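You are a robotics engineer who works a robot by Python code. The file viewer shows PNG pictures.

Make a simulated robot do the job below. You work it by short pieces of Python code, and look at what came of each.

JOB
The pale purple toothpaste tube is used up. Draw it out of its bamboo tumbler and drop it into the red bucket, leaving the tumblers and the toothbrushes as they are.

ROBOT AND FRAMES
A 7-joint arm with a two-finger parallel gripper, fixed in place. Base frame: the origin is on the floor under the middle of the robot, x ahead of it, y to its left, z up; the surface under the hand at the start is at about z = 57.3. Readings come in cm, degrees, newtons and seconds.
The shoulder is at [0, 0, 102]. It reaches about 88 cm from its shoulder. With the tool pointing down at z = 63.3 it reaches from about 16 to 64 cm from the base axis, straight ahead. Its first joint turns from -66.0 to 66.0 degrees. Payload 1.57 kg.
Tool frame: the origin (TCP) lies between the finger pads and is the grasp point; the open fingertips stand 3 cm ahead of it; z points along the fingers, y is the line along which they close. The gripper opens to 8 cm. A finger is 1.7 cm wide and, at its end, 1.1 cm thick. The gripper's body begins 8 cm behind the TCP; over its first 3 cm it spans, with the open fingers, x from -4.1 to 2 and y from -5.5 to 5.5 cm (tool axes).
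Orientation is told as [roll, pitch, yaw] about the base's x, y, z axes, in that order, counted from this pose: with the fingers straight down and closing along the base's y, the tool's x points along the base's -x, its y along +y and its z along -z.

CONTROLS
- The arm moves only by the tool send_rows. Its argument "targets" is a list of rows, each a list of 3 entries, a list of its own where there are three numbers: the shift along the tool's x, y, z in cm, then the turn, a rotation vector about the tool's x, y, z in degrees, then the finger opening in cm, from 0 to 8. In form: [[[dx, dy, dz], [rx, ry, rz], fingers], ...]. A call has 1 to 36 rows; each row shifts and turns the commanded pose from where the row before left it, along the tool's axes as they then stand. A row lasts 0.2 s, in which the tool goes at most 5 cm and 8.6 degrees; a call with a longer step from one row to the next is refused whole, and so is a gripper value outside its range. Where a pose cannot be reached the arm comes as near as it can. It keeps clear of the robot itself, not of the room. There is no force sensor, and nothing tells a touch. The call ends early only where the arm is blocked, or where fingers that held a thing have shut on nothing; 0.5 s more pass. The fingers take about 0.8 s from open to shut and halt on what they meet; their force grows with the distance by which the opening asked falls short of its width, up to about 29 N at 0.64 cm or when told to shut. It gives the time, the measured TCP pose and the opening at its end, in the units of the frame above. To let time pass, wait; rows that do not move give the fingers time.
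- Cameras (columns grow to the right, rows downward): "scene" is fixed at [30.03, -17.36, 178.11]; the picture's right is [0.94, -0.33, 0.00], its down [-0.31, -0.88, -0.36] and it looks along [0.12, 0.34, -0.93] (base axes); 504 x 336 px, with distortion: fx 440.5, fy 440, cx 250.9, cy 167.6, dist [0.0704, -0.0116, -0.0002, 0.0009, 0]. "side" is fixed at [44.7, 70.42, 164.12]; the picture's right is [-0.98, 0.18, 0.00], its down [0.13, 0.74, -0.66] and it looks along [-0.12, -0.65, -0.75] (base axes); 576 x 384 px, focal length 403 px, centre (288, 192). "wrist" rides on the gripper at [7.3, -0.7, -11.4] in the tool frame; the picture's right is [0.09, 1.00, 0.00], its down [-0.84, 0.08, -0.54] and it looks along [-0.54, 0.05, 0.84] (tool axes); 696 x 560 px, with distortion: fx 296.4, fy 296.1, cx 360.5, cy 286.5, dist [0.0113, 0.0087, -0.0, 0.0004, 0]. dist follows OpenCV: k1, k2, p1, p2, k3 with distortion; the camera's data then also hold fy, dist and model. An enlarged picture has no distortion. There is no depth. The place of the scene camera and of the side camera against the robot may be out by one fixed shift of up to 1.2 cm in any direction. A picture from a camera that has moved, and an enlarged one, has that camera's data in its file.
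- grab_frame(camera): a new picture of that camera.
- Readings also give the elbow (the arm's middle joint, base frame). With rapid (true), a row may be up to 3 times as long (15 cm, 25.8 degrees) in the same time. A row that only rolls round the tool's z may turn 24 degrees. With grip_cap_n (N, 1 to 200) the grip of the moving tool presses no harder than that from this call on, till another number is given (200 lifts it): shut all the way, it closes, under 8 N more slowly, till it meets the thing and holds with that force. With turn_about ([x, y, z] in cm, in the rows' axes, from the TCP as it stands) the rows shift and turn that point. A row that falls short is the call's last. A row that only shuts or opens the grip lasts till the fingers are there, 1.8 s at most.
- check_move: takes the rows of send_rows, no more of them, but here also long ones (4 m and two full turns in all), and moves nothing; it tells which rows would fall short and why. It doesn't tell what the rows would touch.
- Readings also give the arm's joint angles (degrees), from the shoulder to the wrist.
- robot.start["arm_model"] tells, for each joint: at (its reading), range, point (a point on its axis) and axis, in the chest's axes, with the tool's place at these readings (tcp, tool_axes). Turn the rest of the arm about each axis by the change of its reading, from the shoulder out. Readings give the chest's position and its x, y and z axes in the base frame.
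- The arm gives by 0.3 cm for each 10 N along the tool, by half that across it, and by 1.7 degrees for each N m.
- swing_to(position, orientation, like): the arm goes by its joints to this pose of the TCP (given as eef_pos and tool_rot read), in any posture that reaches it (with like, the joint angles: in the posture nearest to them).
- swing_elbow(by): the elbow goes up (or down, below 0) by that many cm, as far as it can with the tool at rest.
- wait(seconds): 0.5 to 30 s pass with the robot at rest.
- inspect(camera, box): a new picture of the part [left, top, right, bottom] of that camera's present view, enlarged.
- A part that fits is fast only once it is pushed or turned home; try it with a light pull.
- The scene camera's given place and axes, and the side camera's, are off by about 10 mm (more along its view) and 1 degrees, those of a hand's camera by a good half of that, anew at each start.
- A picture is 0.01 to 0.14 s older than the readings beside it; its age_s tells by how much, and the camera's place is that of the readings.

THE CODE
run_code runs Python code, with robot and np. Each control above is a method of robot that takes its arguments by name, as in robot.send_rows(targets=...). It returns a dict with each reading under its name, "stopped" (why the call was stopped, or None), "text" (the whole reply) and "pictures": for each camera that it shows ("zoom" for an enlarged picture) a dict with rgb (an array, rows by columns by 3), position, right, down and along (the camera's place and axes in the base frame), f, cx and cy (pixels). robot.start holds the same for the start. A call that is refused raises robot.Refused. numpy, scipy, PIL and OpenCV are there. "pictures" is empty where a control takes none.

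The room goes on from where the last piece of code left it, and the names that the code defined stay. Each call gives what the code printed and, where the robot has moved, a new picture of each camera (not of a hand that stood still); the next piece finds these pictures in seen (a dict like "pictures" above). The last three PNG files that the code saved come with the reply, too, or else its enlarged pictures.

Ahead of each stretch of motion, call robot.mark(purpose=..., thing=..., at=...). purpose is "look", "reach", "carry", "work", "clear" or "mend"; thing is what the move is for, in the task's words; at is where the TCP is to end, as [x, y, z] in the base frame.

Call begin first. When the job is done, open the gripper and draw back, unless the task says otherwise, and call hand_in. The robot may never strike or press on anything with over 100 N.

Request:
begin()

```text
The code runs in /workdir/runs/start0.
t: 0.0
eef_pos: [27.01, 33.94, 113.95]
tool_rot: [-0.1, 0.2, 0.0]
width: 7.98
joint angles: [-51.5, 15.2, 5.9, 74.7, 0.0, 84.3, 51.6]
elbow: [8.68, 10.9, 136.28]
chest position: [-0.02, -0.06, 101.98]
chest axes: [[1.0, -0.0002, 0.0], [0.0002, 1.0, 0.0], [0.0, 0.0, 1.0]]
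at 0 s; pictures: scene, wrist, side
```

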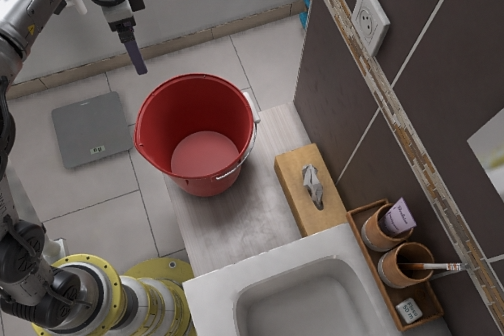

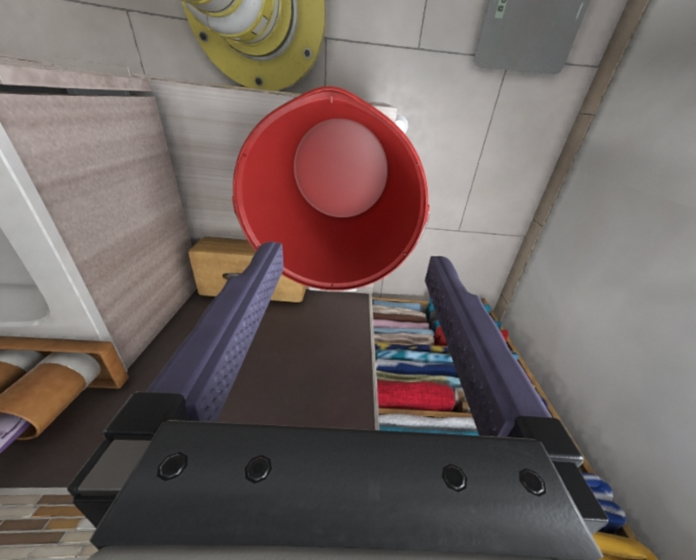

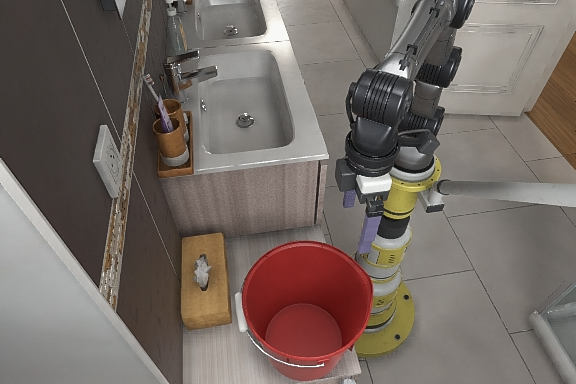

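```python
print(robot.start.keys())
for k,v in robot.start.items():
    if k!='pictures': print(k, v)
for k,v in robot.start['pictures'].items():
    print(k,{a:b for a,b in v.items() if a!='rgb'})
z1=robot.inspect(camera='scene',box=[345,180,485,300])
z2=robot.inspect(camera='side',box=[125,60,225,185])
z3=robot.inspect(camera='wrist',box=[0,330,140,470])
for z in (z1,z2,z3): print(z['text'])
```

```text
dict_keys(['stopped', 'text', 't', 'eef_pos', 'tool_rot', 'width', 'joint angles', 'elbow', 'chest position', 'chest axes', 'pictures', 'arm_model'])
stopped None
text t: 0.0
eef_pos: [27.01, 33.94, 113.95]
tool_rot: [-0.1, 0.2, 0.0]
width: 7.98
joint angles: [-51.5, 15.2, 5.9, 74.7, 0.0, 84.3, 51.6]
elbow: [8.68, 10.9, 136.28]
chest position: [-0.02, -0.06, 101.98]
chest axes: [[1.0, -0.0002, 0.0], [0.0002, 1.0, 0.0], [0.0, 0.0, 1.0]]
t 0.0
eef_pos [27.01, 33.94, 113.95]
tool_rot [-0.1, 0.2, 0.0]
width 7.98
joint angles [-51.5, 15.2, 5.9, 74.7, 0.0, 84.3, 51.6]
elbow [8.68, 10.9, 136.28]
chest position [-0.02, -0.06, 101.98]
chest axes [[1.0, -0.0002, 0.0], [0.0002, 1.0, 0.0], [0.0, 0.0, 1.0]]
arm_model {'at': [-51.53, 15.22, 5.87, 74.68, 0.05, 84.3, 51.64], 'range': [[-64.0, 64.0], [-84.0, 118.0], [-26.0, 95.0], [2.0, 147.0], [-164.0, 164.0], [-115.0, 115.0], [-172.0, 172.0]], 'point': [[0.0, 0.0, -11.8], [0.0, 0.0, 0.0], [3.02, 3.8, 17.83], [8.82, 11.1, 34.04], [14.75, 18.56, 35.96], [26.97, 33.95, 33.97], [26.96, 33.94, 27.37]], 'axis': [[0.0, 0.0, -1.0], [-0.783, 0.6221, 0.0], [-0.783, 0.6221, 0.0], [-0.783, 0.6221, 0.0], [0.6189, 0.779, -0.1005], [-0.7829, 0.6221, 0.0008], [-0.0014, -0.0005, -1.0]], 'slides': [False, False, False, False, False, False, False], 'tcp': [26.94, 33.94, 11.87], 'tool_axes': [[-1.0, 0.0019, 0.0014], [0.0019, 1.0, -0.0005], [-0.0014, -0.0005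, -1.0]]}
scene {'position': array([ 30.03, -17.36, 178.11]), 'right': array([ 0.9424, -0.3345,  0.    ]), 'down': array([-0.3125, -0.8806, -0.3561]), 'along': array([ 0.1191,  0.3356, -0.9345]), 'f': 440.5, 'cx': 250.9, 'cy': 167.6, 'fy': 440.0, 'dist': array([ 0.0704, -0.0116, -0.0002,  0.0009,  0.    ]), 'model': 'radial', 'age_s': 0.039}
wrist {'position': array([ 19.54,  33.26, 125.35]), 'right': array([-0.0891,  0.996 , -0.0022]), 'down': array([0.8378, 0.0762, 0.5407]), 'along': array([ 0.5386,  0.0464, -0.8413]), 'f': 296.4, 'cx': 360.5, 'cy': 286.5, 'fy': 296.1, 'dist': array([ 0.0113,  0.0087, -0.    ,  0.0004,  0.    ]), 'model': 'radial', 'age_s': 0.035}
side {'position': array([ 44.7 ,  70.42, 164.12]), 'right': array([-0.9843,  0.1766,  0.    ]), 'down': array([ 0.1321,  0.7363, -0.6636]), 'along': array([-0.1172, -0.6532, -0.7481]), 'f': 403.4, 'cx': 288.0, 'cy': 192.0, 'age_s': 0.047}
2.78 times; it has an f, cx and cy of its own
3.07 times; it has an f, cx and cy of its own
4.06 times; it has an f, cx and cy of its own
at 0 s; pictures: 002_zoom.png, 003_zoom.png, 004_zoom.png
```

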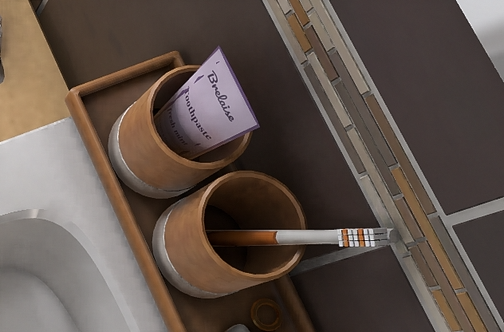

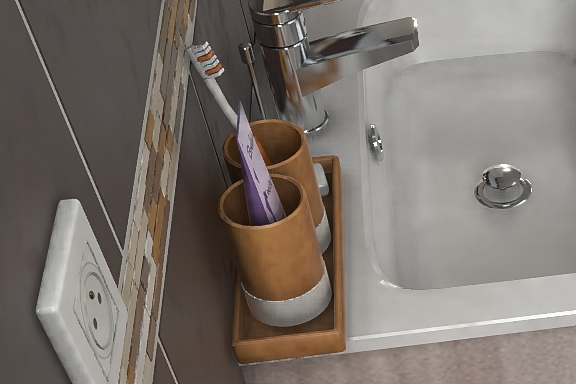

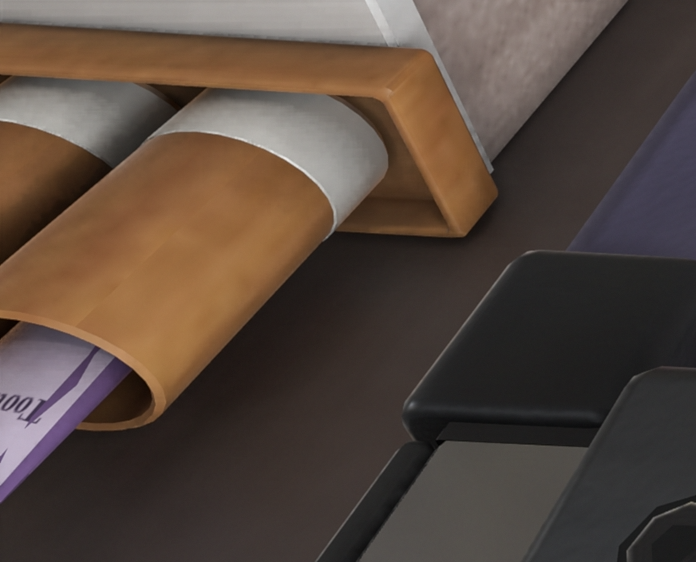

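```python
import cv2
from PIL import Image
from scipy.spatial.transform import Rotation as Rot
def ray(c,u,v):
    if 'dist' in c and c['dist'] is not None:
        K=np.array([[c['f'],0,c['cx']],[0,c.get('fy',c['f']),c['cy']],[0,0,1]])
        x,y=cv2.undistortPoints(np.array([[[u,v]]],float),K,np.array(c['dist']))[0,0]
    else:
        x=(u-c['cx'])/c['f']; y=(v-c['cy'])/c.get('fy',c['f'])
    d=x*np.array(c['right'])+y*np.array(c['down'])+np.array(c['along'])
    return np.array(c['position'],float),d/np.linalg.norm(d)
def tri(*obs):
    A=np.zeros((3,3));b=np.zeros(3);rs=[]
    for c,u,v in obs:
        o,d=ray(c,u,v);M=np.eye(3)-np.outer(d,d);A+=M;b+=M@o;rs.append((o,M))
    p=np.linalg.solve(A,b)
    return p.round(2),[round(float(np.linalg.norm(M@(p-o))),2) for o,M in rs]
def onz(c,u,v,z):
    o,d=ray(c,u,v);return (o+d*(z-o[2])/d[2]).round(2)
def proj(c,p):
    q=np.array(p,float)-c['position'];x=q@c['right']/(q@c['along']);y=q@c['down']/(q@c['along'])
    if 'dist' in c:
        k1,k2,p1,p2,k3=c['dist'];r=x*x+y*y;s=1+k1*r+k2*r*r
        x,y=x*s+2*p1*x*y+p2*(r+2*x*x),y*s+p1*(r+2*y*y)+2*p2*x*y
    return np.array([c['f']*x+c['cx'],c.get('fy',c['f'])*y+c['cy']])
S0=robot.start['pictures']
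a=robot.inspect(camera='scene',box=[355,192,439,248])['pictures']['zoom']
b=robot.inspect(camera='side',box=[125,85,221,149])['pictures']['zoom']
w0=z3['pictures']['zoom']
for z in (a,b): print({k:v for k,v in z.items() if k!='rgb'})
Image.fromarray(a['rgb']).resize((1008,672),Image.LANCZOS).save('a.png')
Image.fromarray(b['rgb']).resize((1152,768),Image.LANCZOS).save('b.png')
Image.fromarray(S0['side']['rgb']).resize((1152,768),Image.LANCZOS).save('c.png')
```

```text
{'position': array([ 30.03, -17.36, 178.11]), 'right': array([ 0.9424, -0.3345,  0.    ]), 'down': array([-0.3125, -0.8806, -0.3561]), 'along': array([ 0.1191,  0.3356, -0.9345]), 'f': 2614.1, 'cx': -605.7, 'cy': -143.2, 'age_s': 0.039}
{'position': array([ 44.7 ,  70.42, 164.12]), 'right': array([-0.9843,  0.1766,  0.    ]), 'down': array([ 0.1321,  0.7363, -0.6636]), 'along': array([-0.1172, -0.6532, -0.7481]), 'f': 2420.3, 'cx': 978.0, 'cy': 642.0, 'age_s': 0.047}
at 0 s; pictures: a.png, b.png, c.png
```

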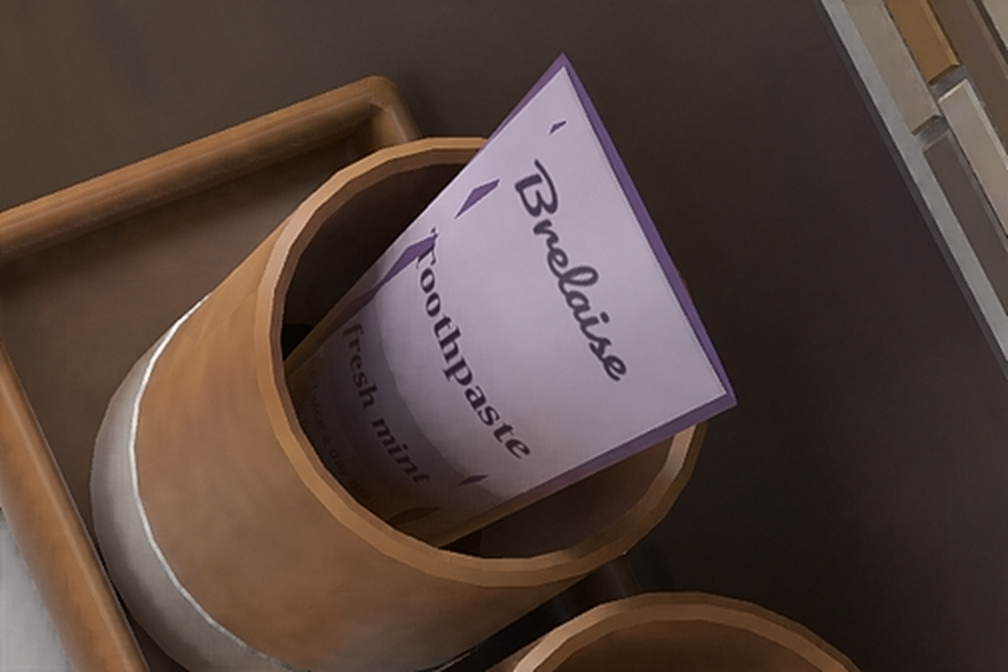

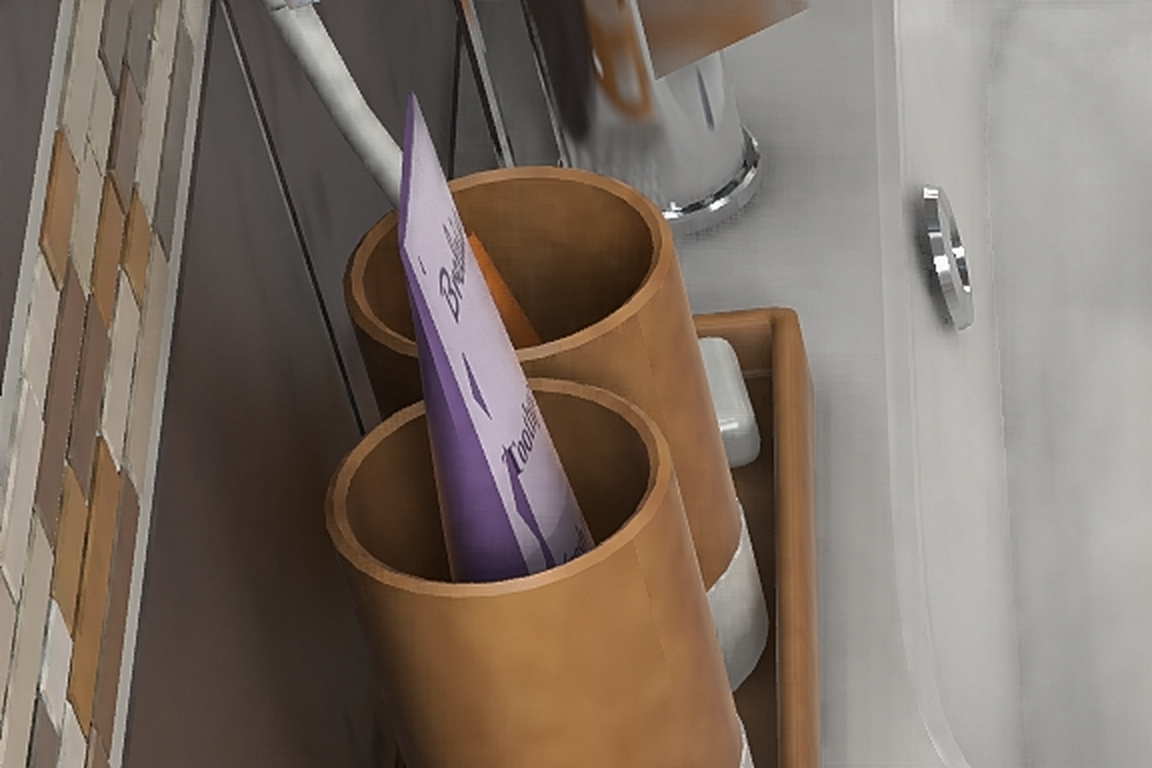

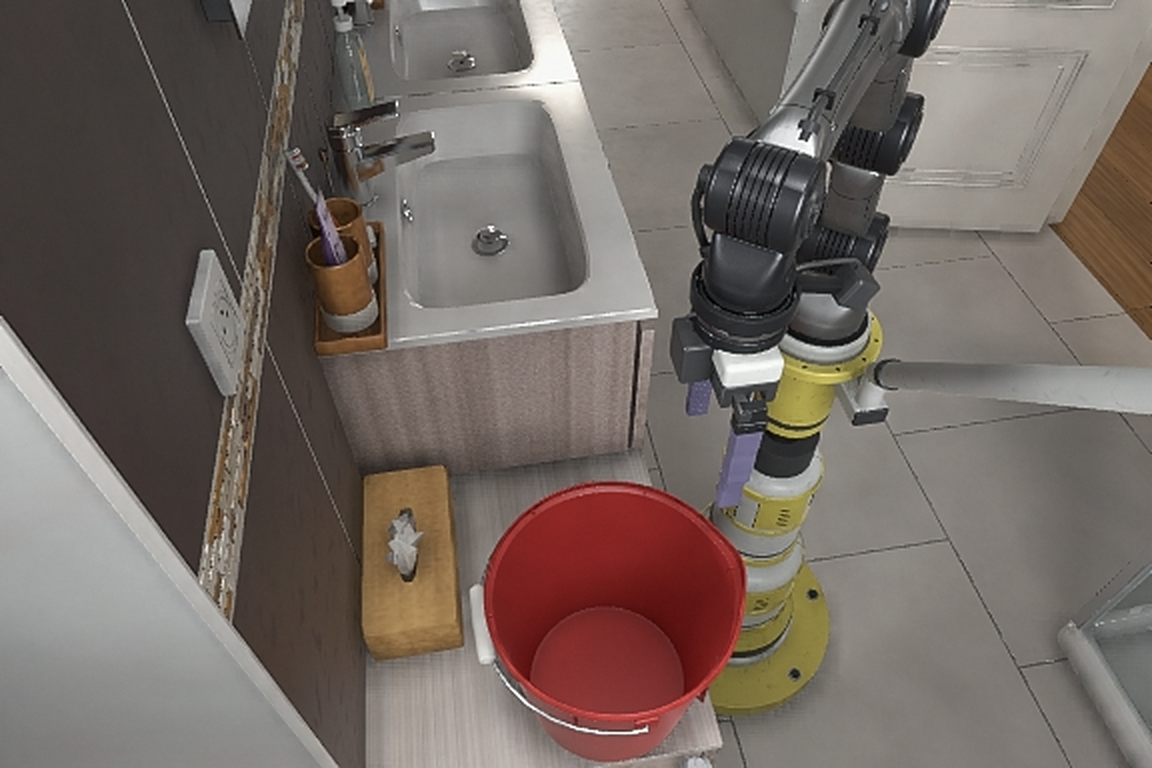

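```python
h=lambda u:(u+.5)/2-.5
P1=tri((a,h(562),h(53)),(b,h(401),h(249)));P2=tri((a,h(737),h(403)),(b,h(412),h(92)))
print('crimp',P1,P2)
# tray corner, vanity corner
print('tray back corner',tri((a,h(383),h(78)),(S0['side'],h(315),h(347)),(w0,468,236)))
print('tray front corner',tri((S0['scene'],348,213),(S0['side'],h(385),h(339)),(w0,402,92)))
print('counter corner',tri((S0['scene'],183.5,283),(S0['side'],h(657),h(313))))
from scipy.optimize import least_squares
def fitcirc(obs,x0):
    def res(x):
        return [np.linalg.norm(onzf(c,u,v,x[2])[:2]-x[:2])-x[3] for c,u,v in obs]
    r=least_squares(res,x0);return r.x.round(2),np.round(r.fun,2)
def onzf(c,u,v,z):
    o,d=ray(c,u,v);return (o+d*(z-o[2])/d[2])
rimA=[(a,h(u),h(v)) for u,v in [(437,137),(335,170),(270,248),(256,330),(282,450),(360,541),(510,588),(620,552),(690,478)]]
rimB=[(b,h(u),h(v)) for u,v in [(326,507),(360,443),(540,377),(625,401),(673,475),(630,545),(480,597),(380,577)]]
print('rim',fitcirc(rimA+rimB,[64,-3,100,4]))
bk=[(S0['scene'],u,v) for u,v in [(197,73),(254,118),(200,179),(160,90),(243,157),(237,87)]]+[(S0['side'],h(u),h(v)) for u,v in [(612,481),(483,595),(620,725),(520,520),(520,683),(700,686)]]+[(S0['wrist'],u,v) for u,v in [(233,195),(428,200),(335,289),(400,263),(408,135),(255,130)]]
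print('bucket rim',fitcirc(bk,[38,25,80,13]))
print('bucket bottom',tri((S0['scene'],205,162),(S0['side'],h(607),h(675)),(S0['wrist'],341,167)))
print('brush tip',tri((S0['scene'],467,266),(S0['side'],h(293),h(152))))
for n in ('scene','side'):
    print(n,proj(S0[n],[27,33.94-4.5,110.95]),proj(S0[n],[27,33.94+4.5,110.95]))
s1=robot.inspect(camera='scene',box=[300,0,420,80])['pictures']['zoom']
s2=robot.inspect(camera='side',box=[60,110,195,200])['pictures']['zoom']
s3=robot.inspect(camera='side',box=[60,0,240,120])['pictures']['zoom']
```

```text
crimp (array([ 59.58,  -5.76, 110.82]), [0.14, 0.14]) (array([ 59.59, -10.85, 110.75]), [0.11, 0.11])
tray back corner (array([63.79, -2.39, 93.43]), [0.29, 0.42, 0.49])
tray front corner (array([55.56, -2.42, 93.24]), [0.15, 0.44, 0.45])
counter corner (array([20.82, -4.  , 90.94]), [0.23, 0.23])
rim (array([ 59.55,  -8.27, 103.42,   3.36]), array([-0.03,  0.04,  0.04, -0.02,  0.06,  0.11,  0.06, -0.06, -0.07,
        0.06,  0.03,  0.05, -0.12, -0.09, -0.03,  0.  , -0.03]))
bucket rim (array([33.61, 30.56, 84.37, 13.65]), array([ 0.75, -0.12, -0.22, -0.22, -0.17,  0.3 ,  0.49,  0.27,  0.56,
       -0.1 ,  0.24, -0.26,  0.13, -0.37, -0.59, -0.71,  0.05, -0.03]))
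bucket bottom (array([32.97, 30.47, 60.53]), [0.44, 0.53, 0.79])
brush tip (array([ 63.22, -18.56, 110.82]), [0.26, 0.26])
scene [145.86048964  74.88251273] [132.87239578  34.53199633]
side [347.87616796 208.29535096] [363.70594117 252.42982216]
at 0 s; pictures: 007_zoom.png, 008_zoom.png, 009_zoom.png
```

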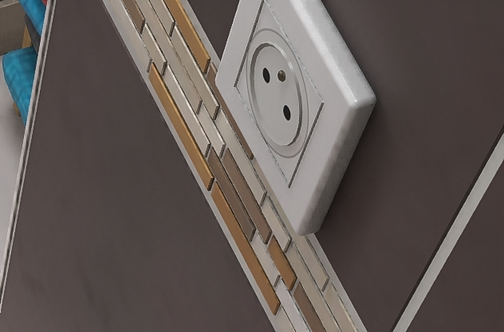

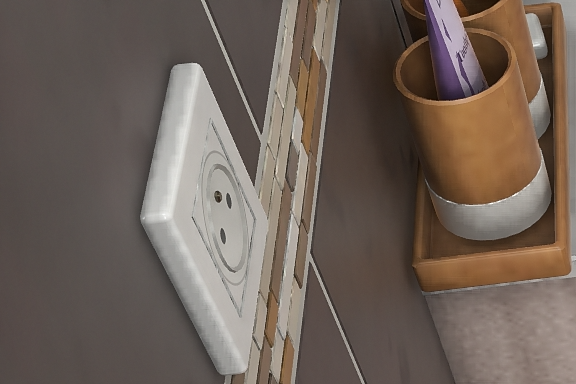

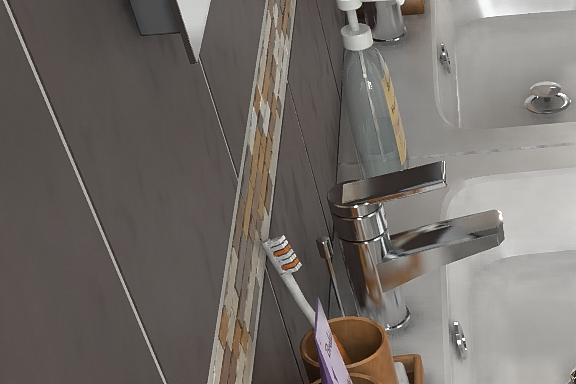

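```python
m1=robot.inspect(camera='scene',box=[384,100,504,200])['pictures']['zoom']
g1=robot.inspect(camera='side',box=[300,120,480,265])['pictures']['zoom']
g2=robot.inspect(camera='scene',box=[70,0,190,80])['pictures']['zoom']
print('mirror corner',tri((S0['scene'],467,141),(s3,194,63)))
print('socket',tri((s1,364,97),(s2,192,68)))
```

```text
mirror corner (array([ 61.54,  -5.42, 130.09]), [0.32, 0.32])
socket (array([ 63.81,  16.97, 124.  ]), [0.18, 0.18])
at 0 s; pictures: 010_zoom.png, 011_zoom.png, 012_zoom.png
```

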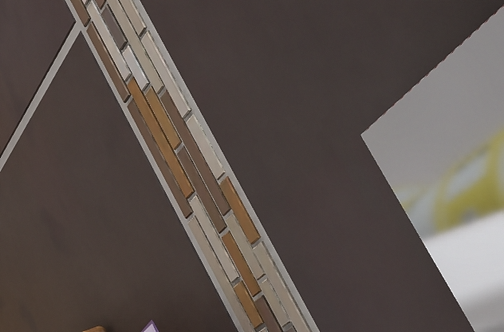

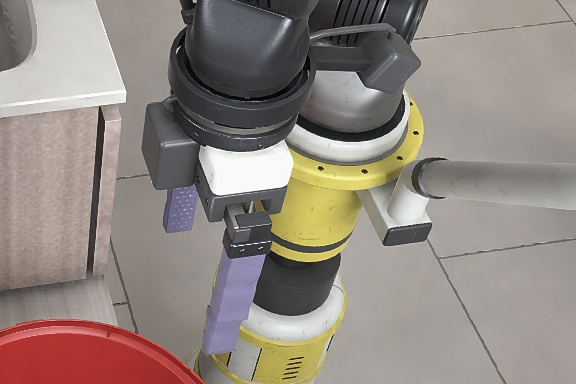

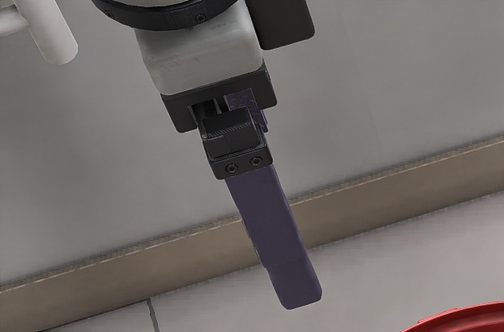

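```python
p1=robot.inspect(camera='scene',box=[0,120,240,320])['pictures']['zoom']
p2=robot.inspect(camera='side',box=[366,100,576,260])['pictures']['zoom']
R0=np.diag([-1.,1,-1])
def Rof(rpy): return Rot.from_euler('xyz',rpy,degrees=True).as_matrix()@R0
print(Rof([0,-50,0]).round(2))
def rows_from(poses,p,R):
    out=[]
    for q,Q,w in poses:
        q=np.array(q,float)
        out.append([(R.T@(q-p)).round(4).tolist(),Rot.from_matrix(R.T@Q).as_rotvec(degrees=True).round(4).tolist(),float(w)])
        p,R=q,Q
    return out
cur_p=np.array(robot.start['eef_pos']);cur_R=Rof(robot.start['tool_rot'])
Rg=Rof([0,-50,0]);G=np.array([59.6,-8.3,108.2]);pre=G-9*Rg[:,2]
for endrot in ([0,-50,0],[0,-50,30],[0,-40,30]):
    r=robot.check_move(targets=rows_from([(pre,Rg,8),(G,Rg,8),(G+[0,0,14],Rg,8),([44,15,120],Rof([0,-50,endrot[2]/2]),8),([33.3,30.5,108],Rof(endrot),8),([34,30.5,90],Rof(endrot),8)],cur_p,cur_R))
    print(r['text'])
```

```text
[[-0.64  0.    0.77]
 [ 0.    1.    0.  ]
 [-0.77  0.   -0.64]]
every row is in reach
every row is in reach
every row is in reach
at 0 s; pictures: scene, wrist, side, 013_zoom.png, 014_zoom.png
```

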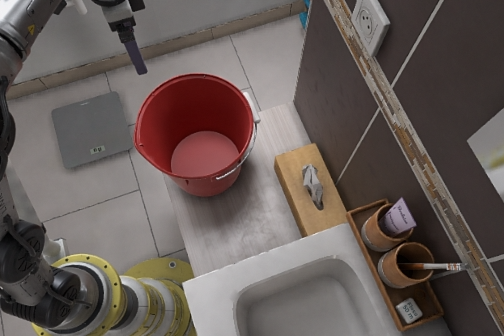

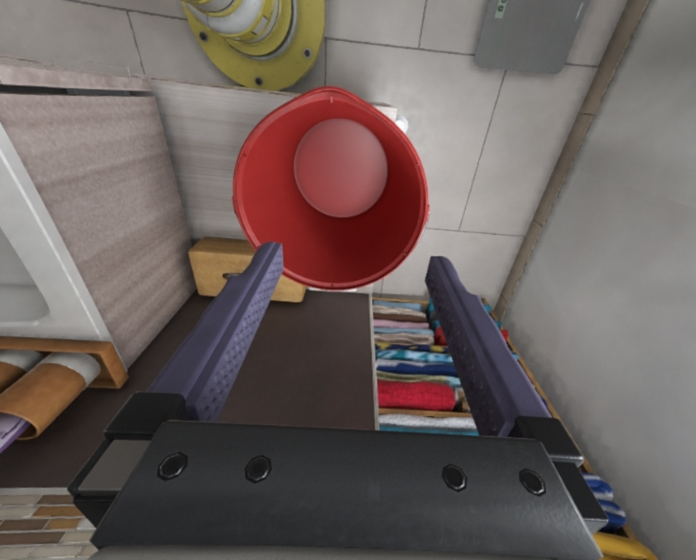

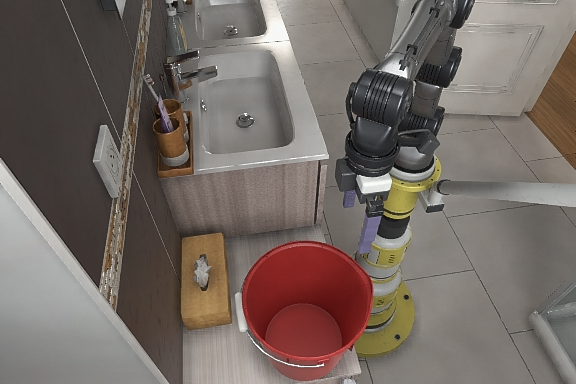

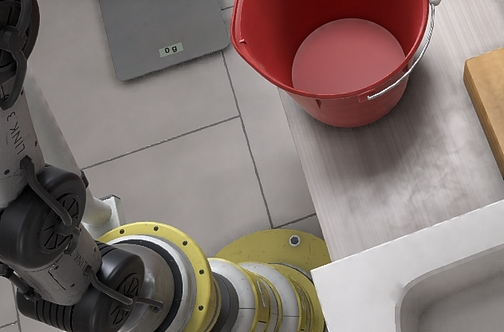

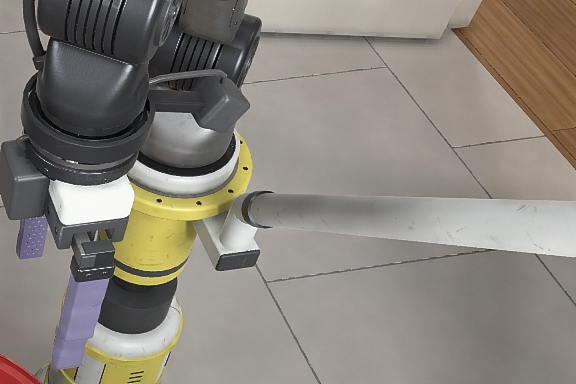

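```python
from scipy.spatial.transform import Slerp
from scipy.interpolate import CubicSpline
def ease(n):
    t=np.arange(1,n+1)/n;return t*t*(3-2*t)
def bez(P,s):
    P=[np.array(p,float) for p in P]
    while len(P)>1: P=[(1-s)*P[i]+s*P[i+1] for i in range(len(P)-1)]
    return P[0]
def go(poses,**kw):
    global cur_p,cur_R
    rows=rows_from(poses,cur_p,cur_R)
    c=robot.check_move(targets=rows)['text']
    assert c.startswith('every row'),c
    r=robot.send_rows(targets=rows,**kw)
    cur_p,cur_R=np.array(poses[-1][0],float),poses[-1][1]
    print(r['text'],r['stopped'])
    return r
sl=Slerp([0,1],Rot.from_matrix([cur_R,Rg]))
poses=[(bez([cur_p,[41,8,116],pre],s),sl(s).as_matrix(),8) for s in ease(17)]
robot.mark(purpose='reach',thing='pale purple toothpaste tube',at=G.tolist())
r=go(poses)
wz=robot.inspect(camera='wrist',box=[250,120,450,281])['pictures']['zoom']
```

```text
t: 3.8
eef_pos: [52.46, -8.25, 113.95]
tool_rot: [0.1, -50.0, -0.2]
width: 7.98
joint angles: [13.0, -1.5, 22.1, 92.1, 29.5, 20.4, -36.2]
elbow: [8.32, -2.13, 136.83]
joints allow a turn about the tool's z of: [210.0, -140.0]
chest position: [-0.02, -0.06, 101.98]
chest axes: [[1.0, 0.0, 0.0], [0.0, 1.0, 0.0], [0.0, 0.0, 1.0]] None
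at 4 s; pictures: scene, wrist, side, 021_zoom.png
```

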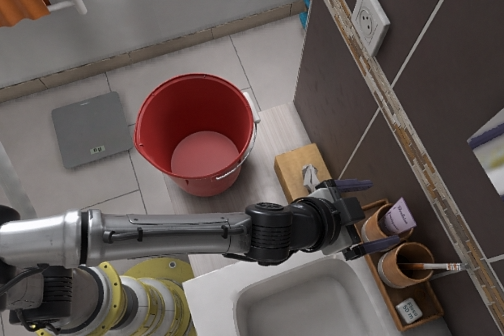

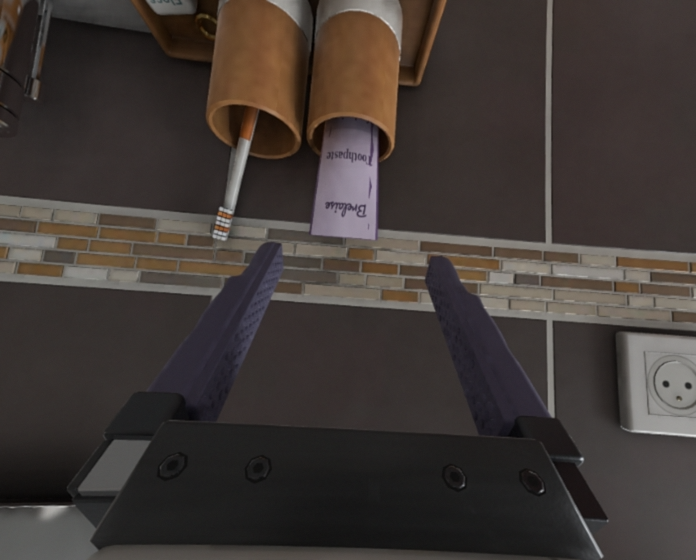

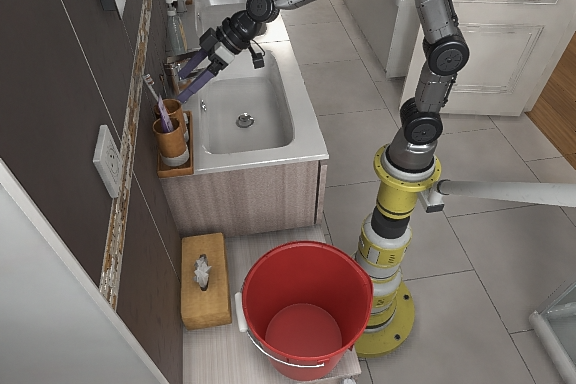

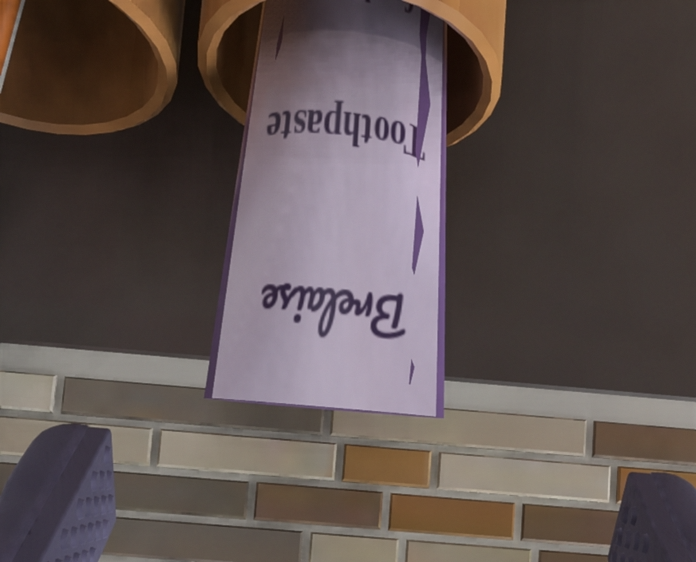

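```python
print(tri((a,h(562),h(53)),(b,h(401),h(249)),(wz,444,418)),tri((a,h(737),h(403)),(b,h(412),h(92)),(wz,204,398)))
for X in (58.5,59,59.6,60.2):
    q=[]
    for u,v in ((444,418),(204,398)):
        o,d=ray(wz,u,v);q.append(o+d*(X-o[0])/d[0])
    print(X,np.round(q,2).tolist(),np.linalg.norm(q[0]-q[1]).round(2))
pm=np.array(r['eef_pos']);Rm=Rof(r['tool_rot'])
f1=robot.inspect(camera='scene',box=[320,170,455,260])['pictures']['zoom']
f2=robot.inspect(camera='side',box=[135,45,255,125])['pictures']['zoom']
wf=robot.inspect(camera='wrist',box=[230,170,480,371])['pictures']['zoom']
for n,c in (('a',f1),('b',f2),('c',wf)):
    im=cv2.resize(c['rgb'],None,fx=2,fy=2,interpolation=cv2.INTER_CUBIC)
    for sy in (-1,1):
        for y in (4,5.1):
            for x in (-.85,.85):
                u=proj(c,pm+Rm@[x,sy*y,3])*2+.5
                cv2.circle(im,(int(u[0]),int(u[1])),3,(0,255,0) if y==4 else (255,255,0),-1)
    Image.fromarray(im).save(n+'.png')
```

```text
(array([ 59.76,  -6.4 , 110.09]), [0.75, 0.31, 0.69]) (array([ 59.69, -11.4 , 110.1 ]), [0.62, 0.3, 0.6])
58.5 [[58.5, -7.1, 110.09], [58.5, -11.74, 110.09]] 4.64
59 [[59.0, -7.05, 109.94], [59.0, -11.81, 109.94]] 4.76
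59.6 [[59.6, -7.0, 109.76], [59.6, -11.9, 109.76]] 4.9
60.2 [[60.2, -6.94, 109.59], [60.2, -11.98, 109.59]] 5.05
at 4 s; pictures: a.png, b.png, c.png
```

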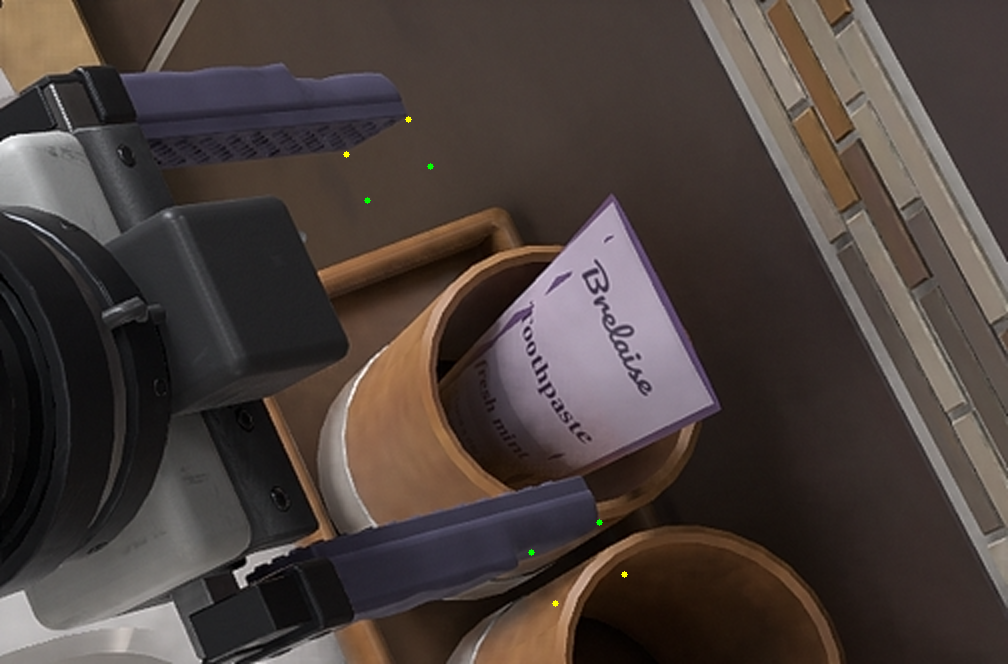

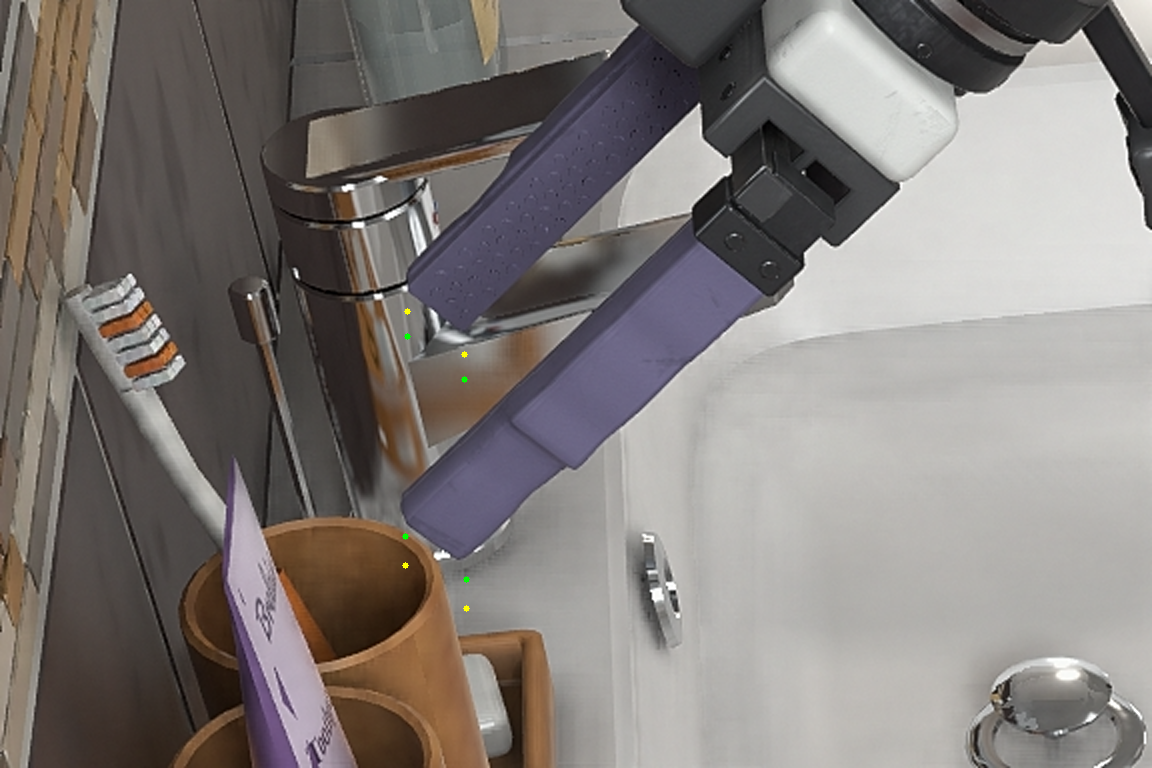

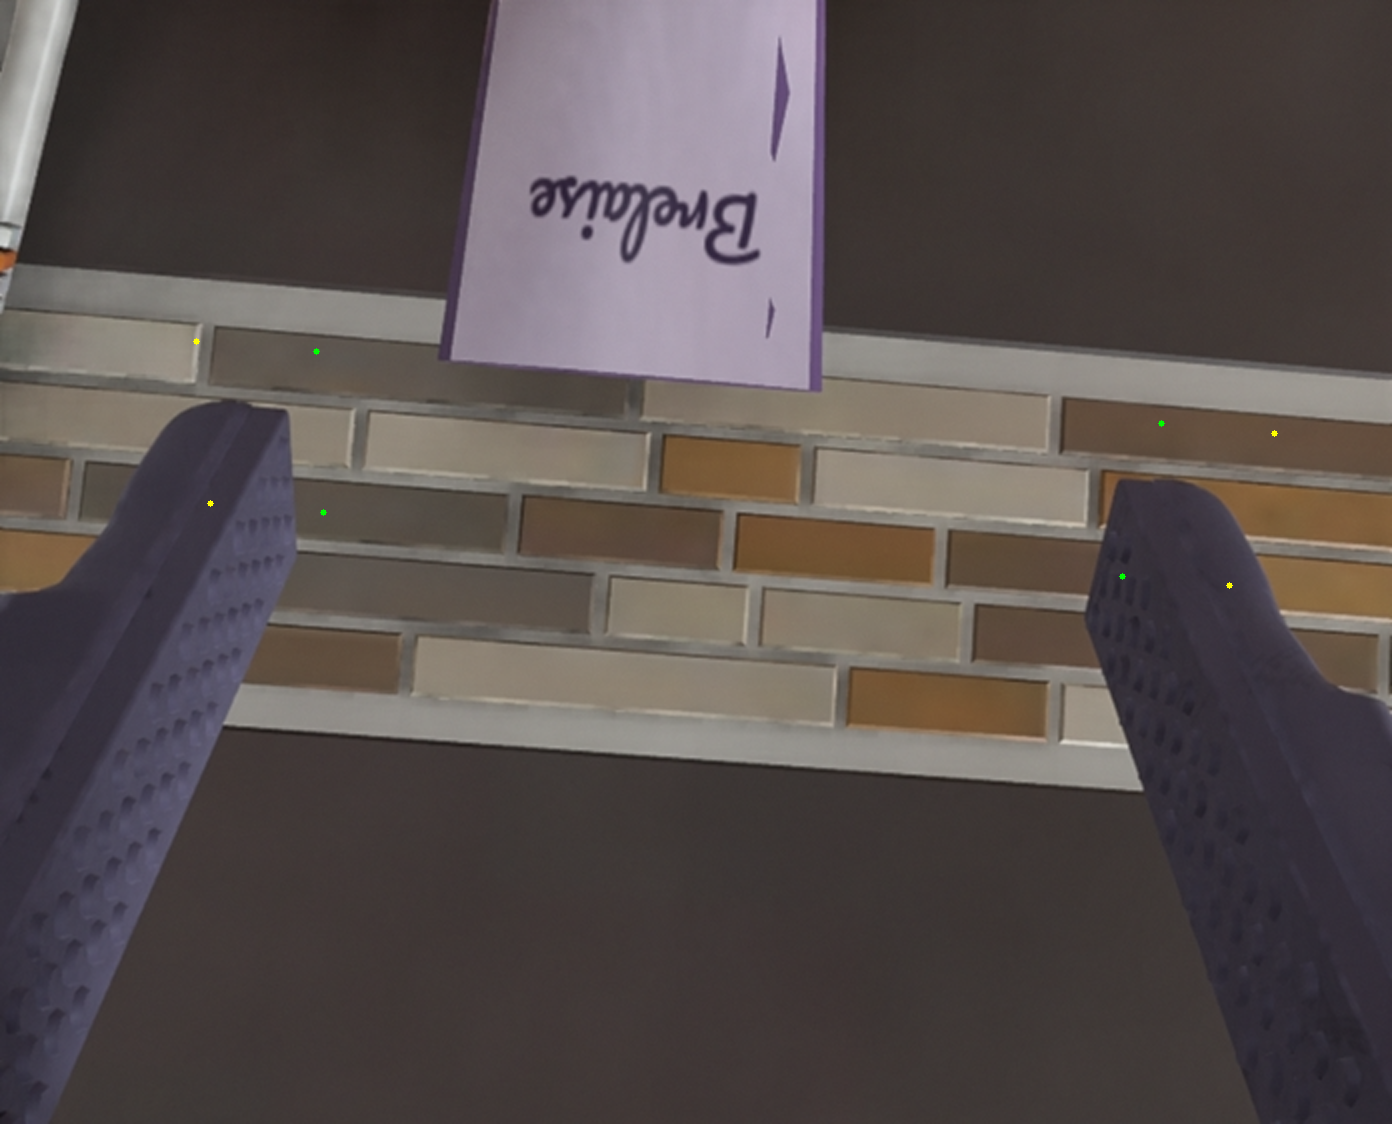

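```python
offs=[]
for sy,(u1,v1),(u2,v2) in ((1,(408,120),(403,496)),(-1,(582,477),(410,291))):
    p,e=tri((f1,h(u1),h(v1)),(f2,h(u2),h(v2)));t=pm+Rm@[-.8,sy*4,3];print(p,e,t.round(2),(t-p).round(2));offs.append(t-p)
off=np.mean(offs,0)
print('crimp mid',(P1[0]+P2[0])/2+off,'rim',np.array([59.55,-8.27,103.42])+off)
# wrist camera offset from fingertips
for (u,v),t in (((287,410),[.8,-4,3]),((297,548),[-.8,-4,3]),((1118,481),[.8,4,3]),((1086,615),[-.8,4,3])):
    o,d=ray(wf,h(u),h(v));T=pm+Rm@t;print((T-(o+d*((T-o)@d))).round(2))
print(cur_p,pm)
```

```text
[ 54.9   -3.5  114.17] [0.16, 0.16] [ 55.28  -4.25 112.64] [ 0.38 -0.75 -1.53]
[ 54.82 -11.45 114.31] [0.08, 0.08] [ 55.26 -12.25 112.63] [ 0.44 -0.8  -1.68]
crimp mid [ 59.99736106  -9.08458101 109.17947566] rim [ 59.96236106  -9.04958101 101.81447566]
[-0.08  0.24 -0.51]
[-0.02  0.22 -0.41]
[-0.22  0.33 -0.49]
[-0.16  0.32 -0.43]
[ 52.70560001  -8.3        113.98508849] [ 52.46  -8.25 113.95]
at 4 s; pictures: none, as the robot has not moved
```

```python
G=np.array([59.9,-9.1,106.2])
robot.mark(purpose='reach',thing='pale purple toothpaste tube',at=G.tolist())
poses=[(bez([cur_p,G-5.5*Rg[:,2],G],s),Rg,8) for s in ease(8)]+[(G,Rg,0)]
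r=go(poses,grip_cap_n=12)
f1=robot.inspect(camera='scene',box=[335,180,470,270])['pictures']['zoom']
f2=robot.inspect(camera='side',box=[120,65,255,155])['pictures']['zoom']
```

```text
t: 7.8
eef_pos: [59.93, -9.17, 106.07]
tool_rot: [0.1, -50.0, -0.2]
width: 4.86
joint angles: [12.1, 9.9, 30.4, 79.9, 41.8, 13.8, -48.6]
elbow: [16.96, -3.5, 132.41]
joints allow a turn about the tool's z of: [230.0, -140.0]
chest position: [-0.02, -0.06, 101.98]
chest axes: [[1.0, 0.0, 0.0], [0.0, 1.0, 0.0], [0.0, 0.0, 1.0]] None
at 8 s; pictures: scene, wrist, side, 028_zoom.png, 029_zoom.png
```

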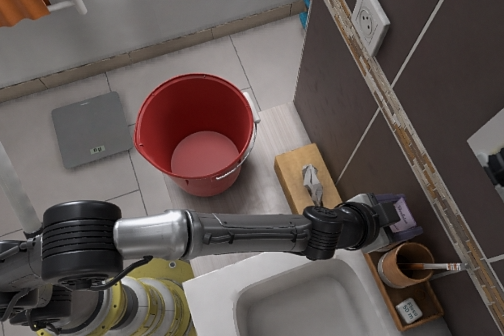

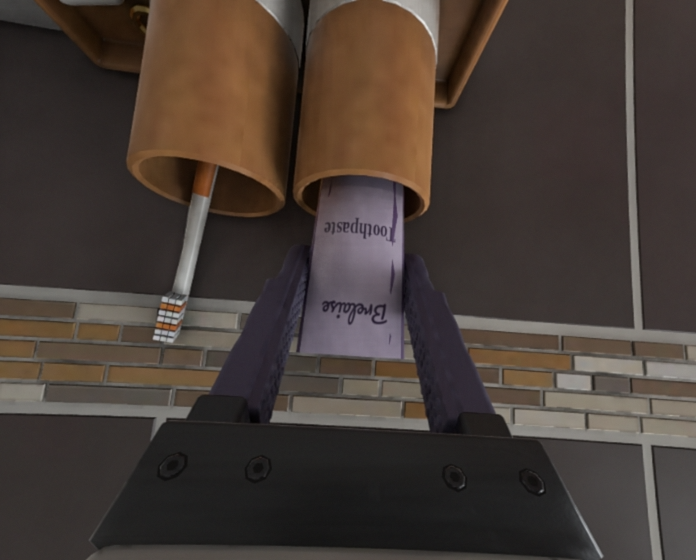

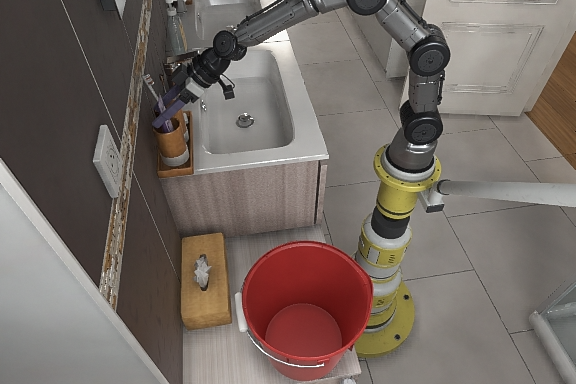

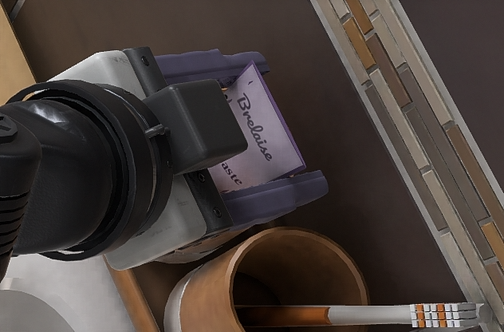

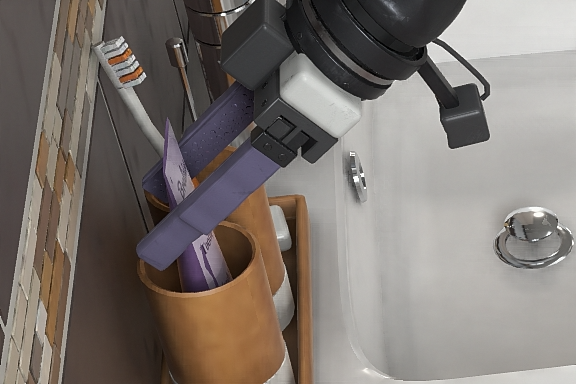

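```python
L=G+[0,0,14]
robot.mark(purpose='carry',thing='pale purple toothpaste tube',at=L.tolist())
r=go([(G+(L-G)*s,Rg,0) for s in ease(10)])
f2=robot.inspect(camera='side',box=[90,50,270,170])['pictures']['zoom']
```

```text
t: 10.1
eef_pos: [59.95, -9.25, 120.17]
tool_rot: [0.1, -50.0, -0.2]
width: 4.85
joint angles: [12.0, 13.9, 11.1, 72.9, 16.3, 33.9, -21.3]
elbow: [14.1, -3.18, 135.47]
joints allow a turn about the tool's z of: [190.0, -150.0]
chest position: [-0.02, -0.06, 101.98]
chest axes: [[1.0, 0.0, 0.0], [0.0, 1.0, 0.0], [0.0, 0.0, 1.0]] None
at 10 s; pictures: scene, wrist, side, 033_zoom.png
```

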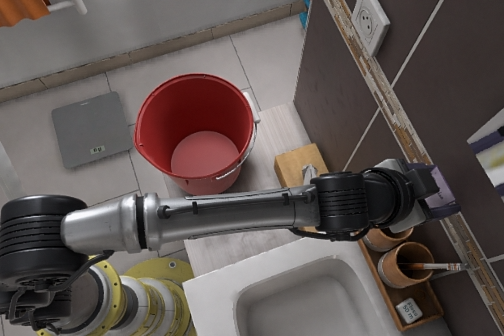

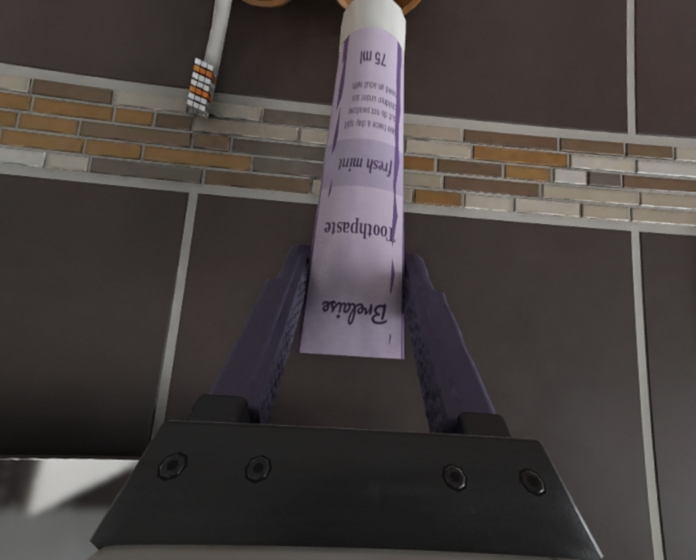

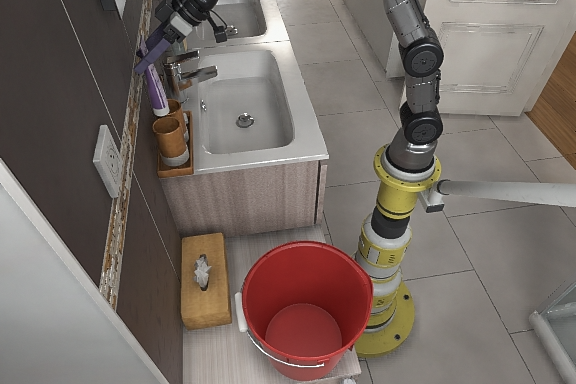

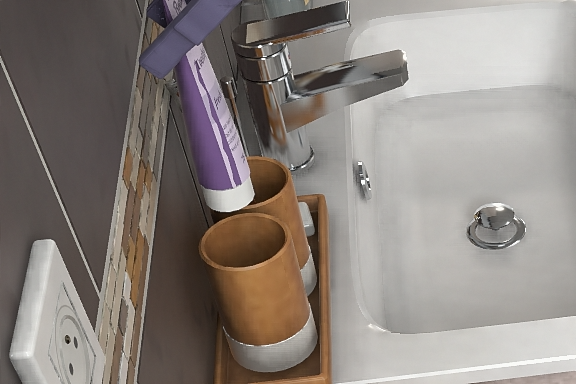

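```python
E=np.array([35.9,32.3,86.5])
poses=[]
tb=Rg.T@np.array([0,0,-15.5])
for s in ease(22):
    p=bez([L,[49,3,121],[35.9,32.3,122],[35.9,32.3,106],E],s)
    k=min(1,s/0.8);k=k*k*(3-2*k)
    az=np.degrees(np.arctan2(p[1],p[0]))
    yaw=az+8.64*(1-min(1,s/0.4))
    Q=Rof([0,-50+25*k,yaw]);poses.append((p,Q,0))
    B=p+Q@tb
    if B[2]<89: assert np.hypot(B[0]-33.5,B[1]-30.2)<8,(s,B)
robot.mark(purpose='carry',thing='pale purple toothpaste tube',at=E.tolist())
r=go(poses)
```

```text
t: 14.9
eef_pos: [35.89, 32.25, 86.57]
tool_rot: [0.0, -25.1, 42.1]
width: 4.85
joint angles: [-42.0, 17.2, 31.3, 99.8, 0.3, 6.6, -0.4]
elbow: [15.63, 14.14, 129.64]
joints allow a turn about the tool's z of: [170.0, -170.0]
chest position: [-0.02, -0.06, 101.98]
chest axes: [[1.0, 0.0, 0.0], [0.0, 1.0, 0.0], [0.0, 0.0, 1.0]] None
at 15 s; pictures: scene, wrist, side
```

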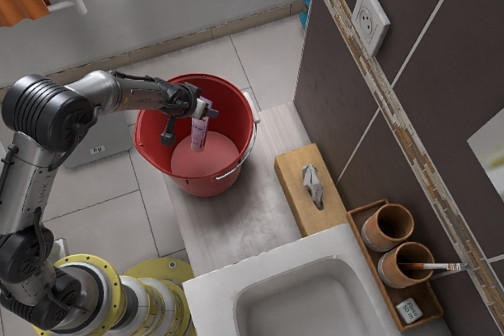

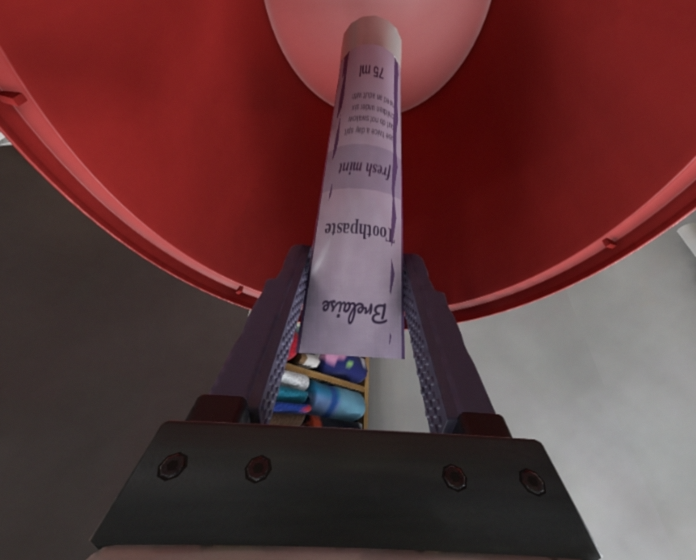

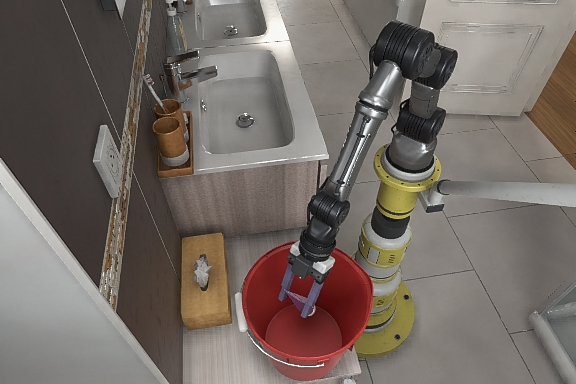

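```python
U=np.array([33.5,30.1,106])
robot.mark(purpose='clear',thing='pale purple toothpaste tube',at=U.tolist())
r=go([(E,cur_R,8)]+[(E+(U-E)*s,cur_R,8) for s in ease(8)])
robot.inspect(camera='scene',box=[115,70,295,200])
robot.inspect(camera='side',box=[205,235,415,384])
robot.inspect(camera='scene',box=[345,180,485,300]);
```

```text
t: 17.5
eef_pos: [33.36, 29.87, 105.93]
tool_rot: [0.0, -25.1, 42.1]
width: 7.94
joint angles: [-41.8, 0.4, 17.6, 100.1, 0.2, 36.8, -0.5]
elbow: [6.38, 5.53, 137.25]
joints allow a turn about the tool's z of: [170.0, -170.0]
chest position: [-0.02, -0.06, 101.98]
chest axes: [[1.0, 0.0, 0.0], [0.0, 1.0, 0.0], [0.0, 0.0, 1.0]] None
at 18 s; pictures: scene, wrist, side, 040_zoom.png, 041_zoom.png, 042_zoom.png
```

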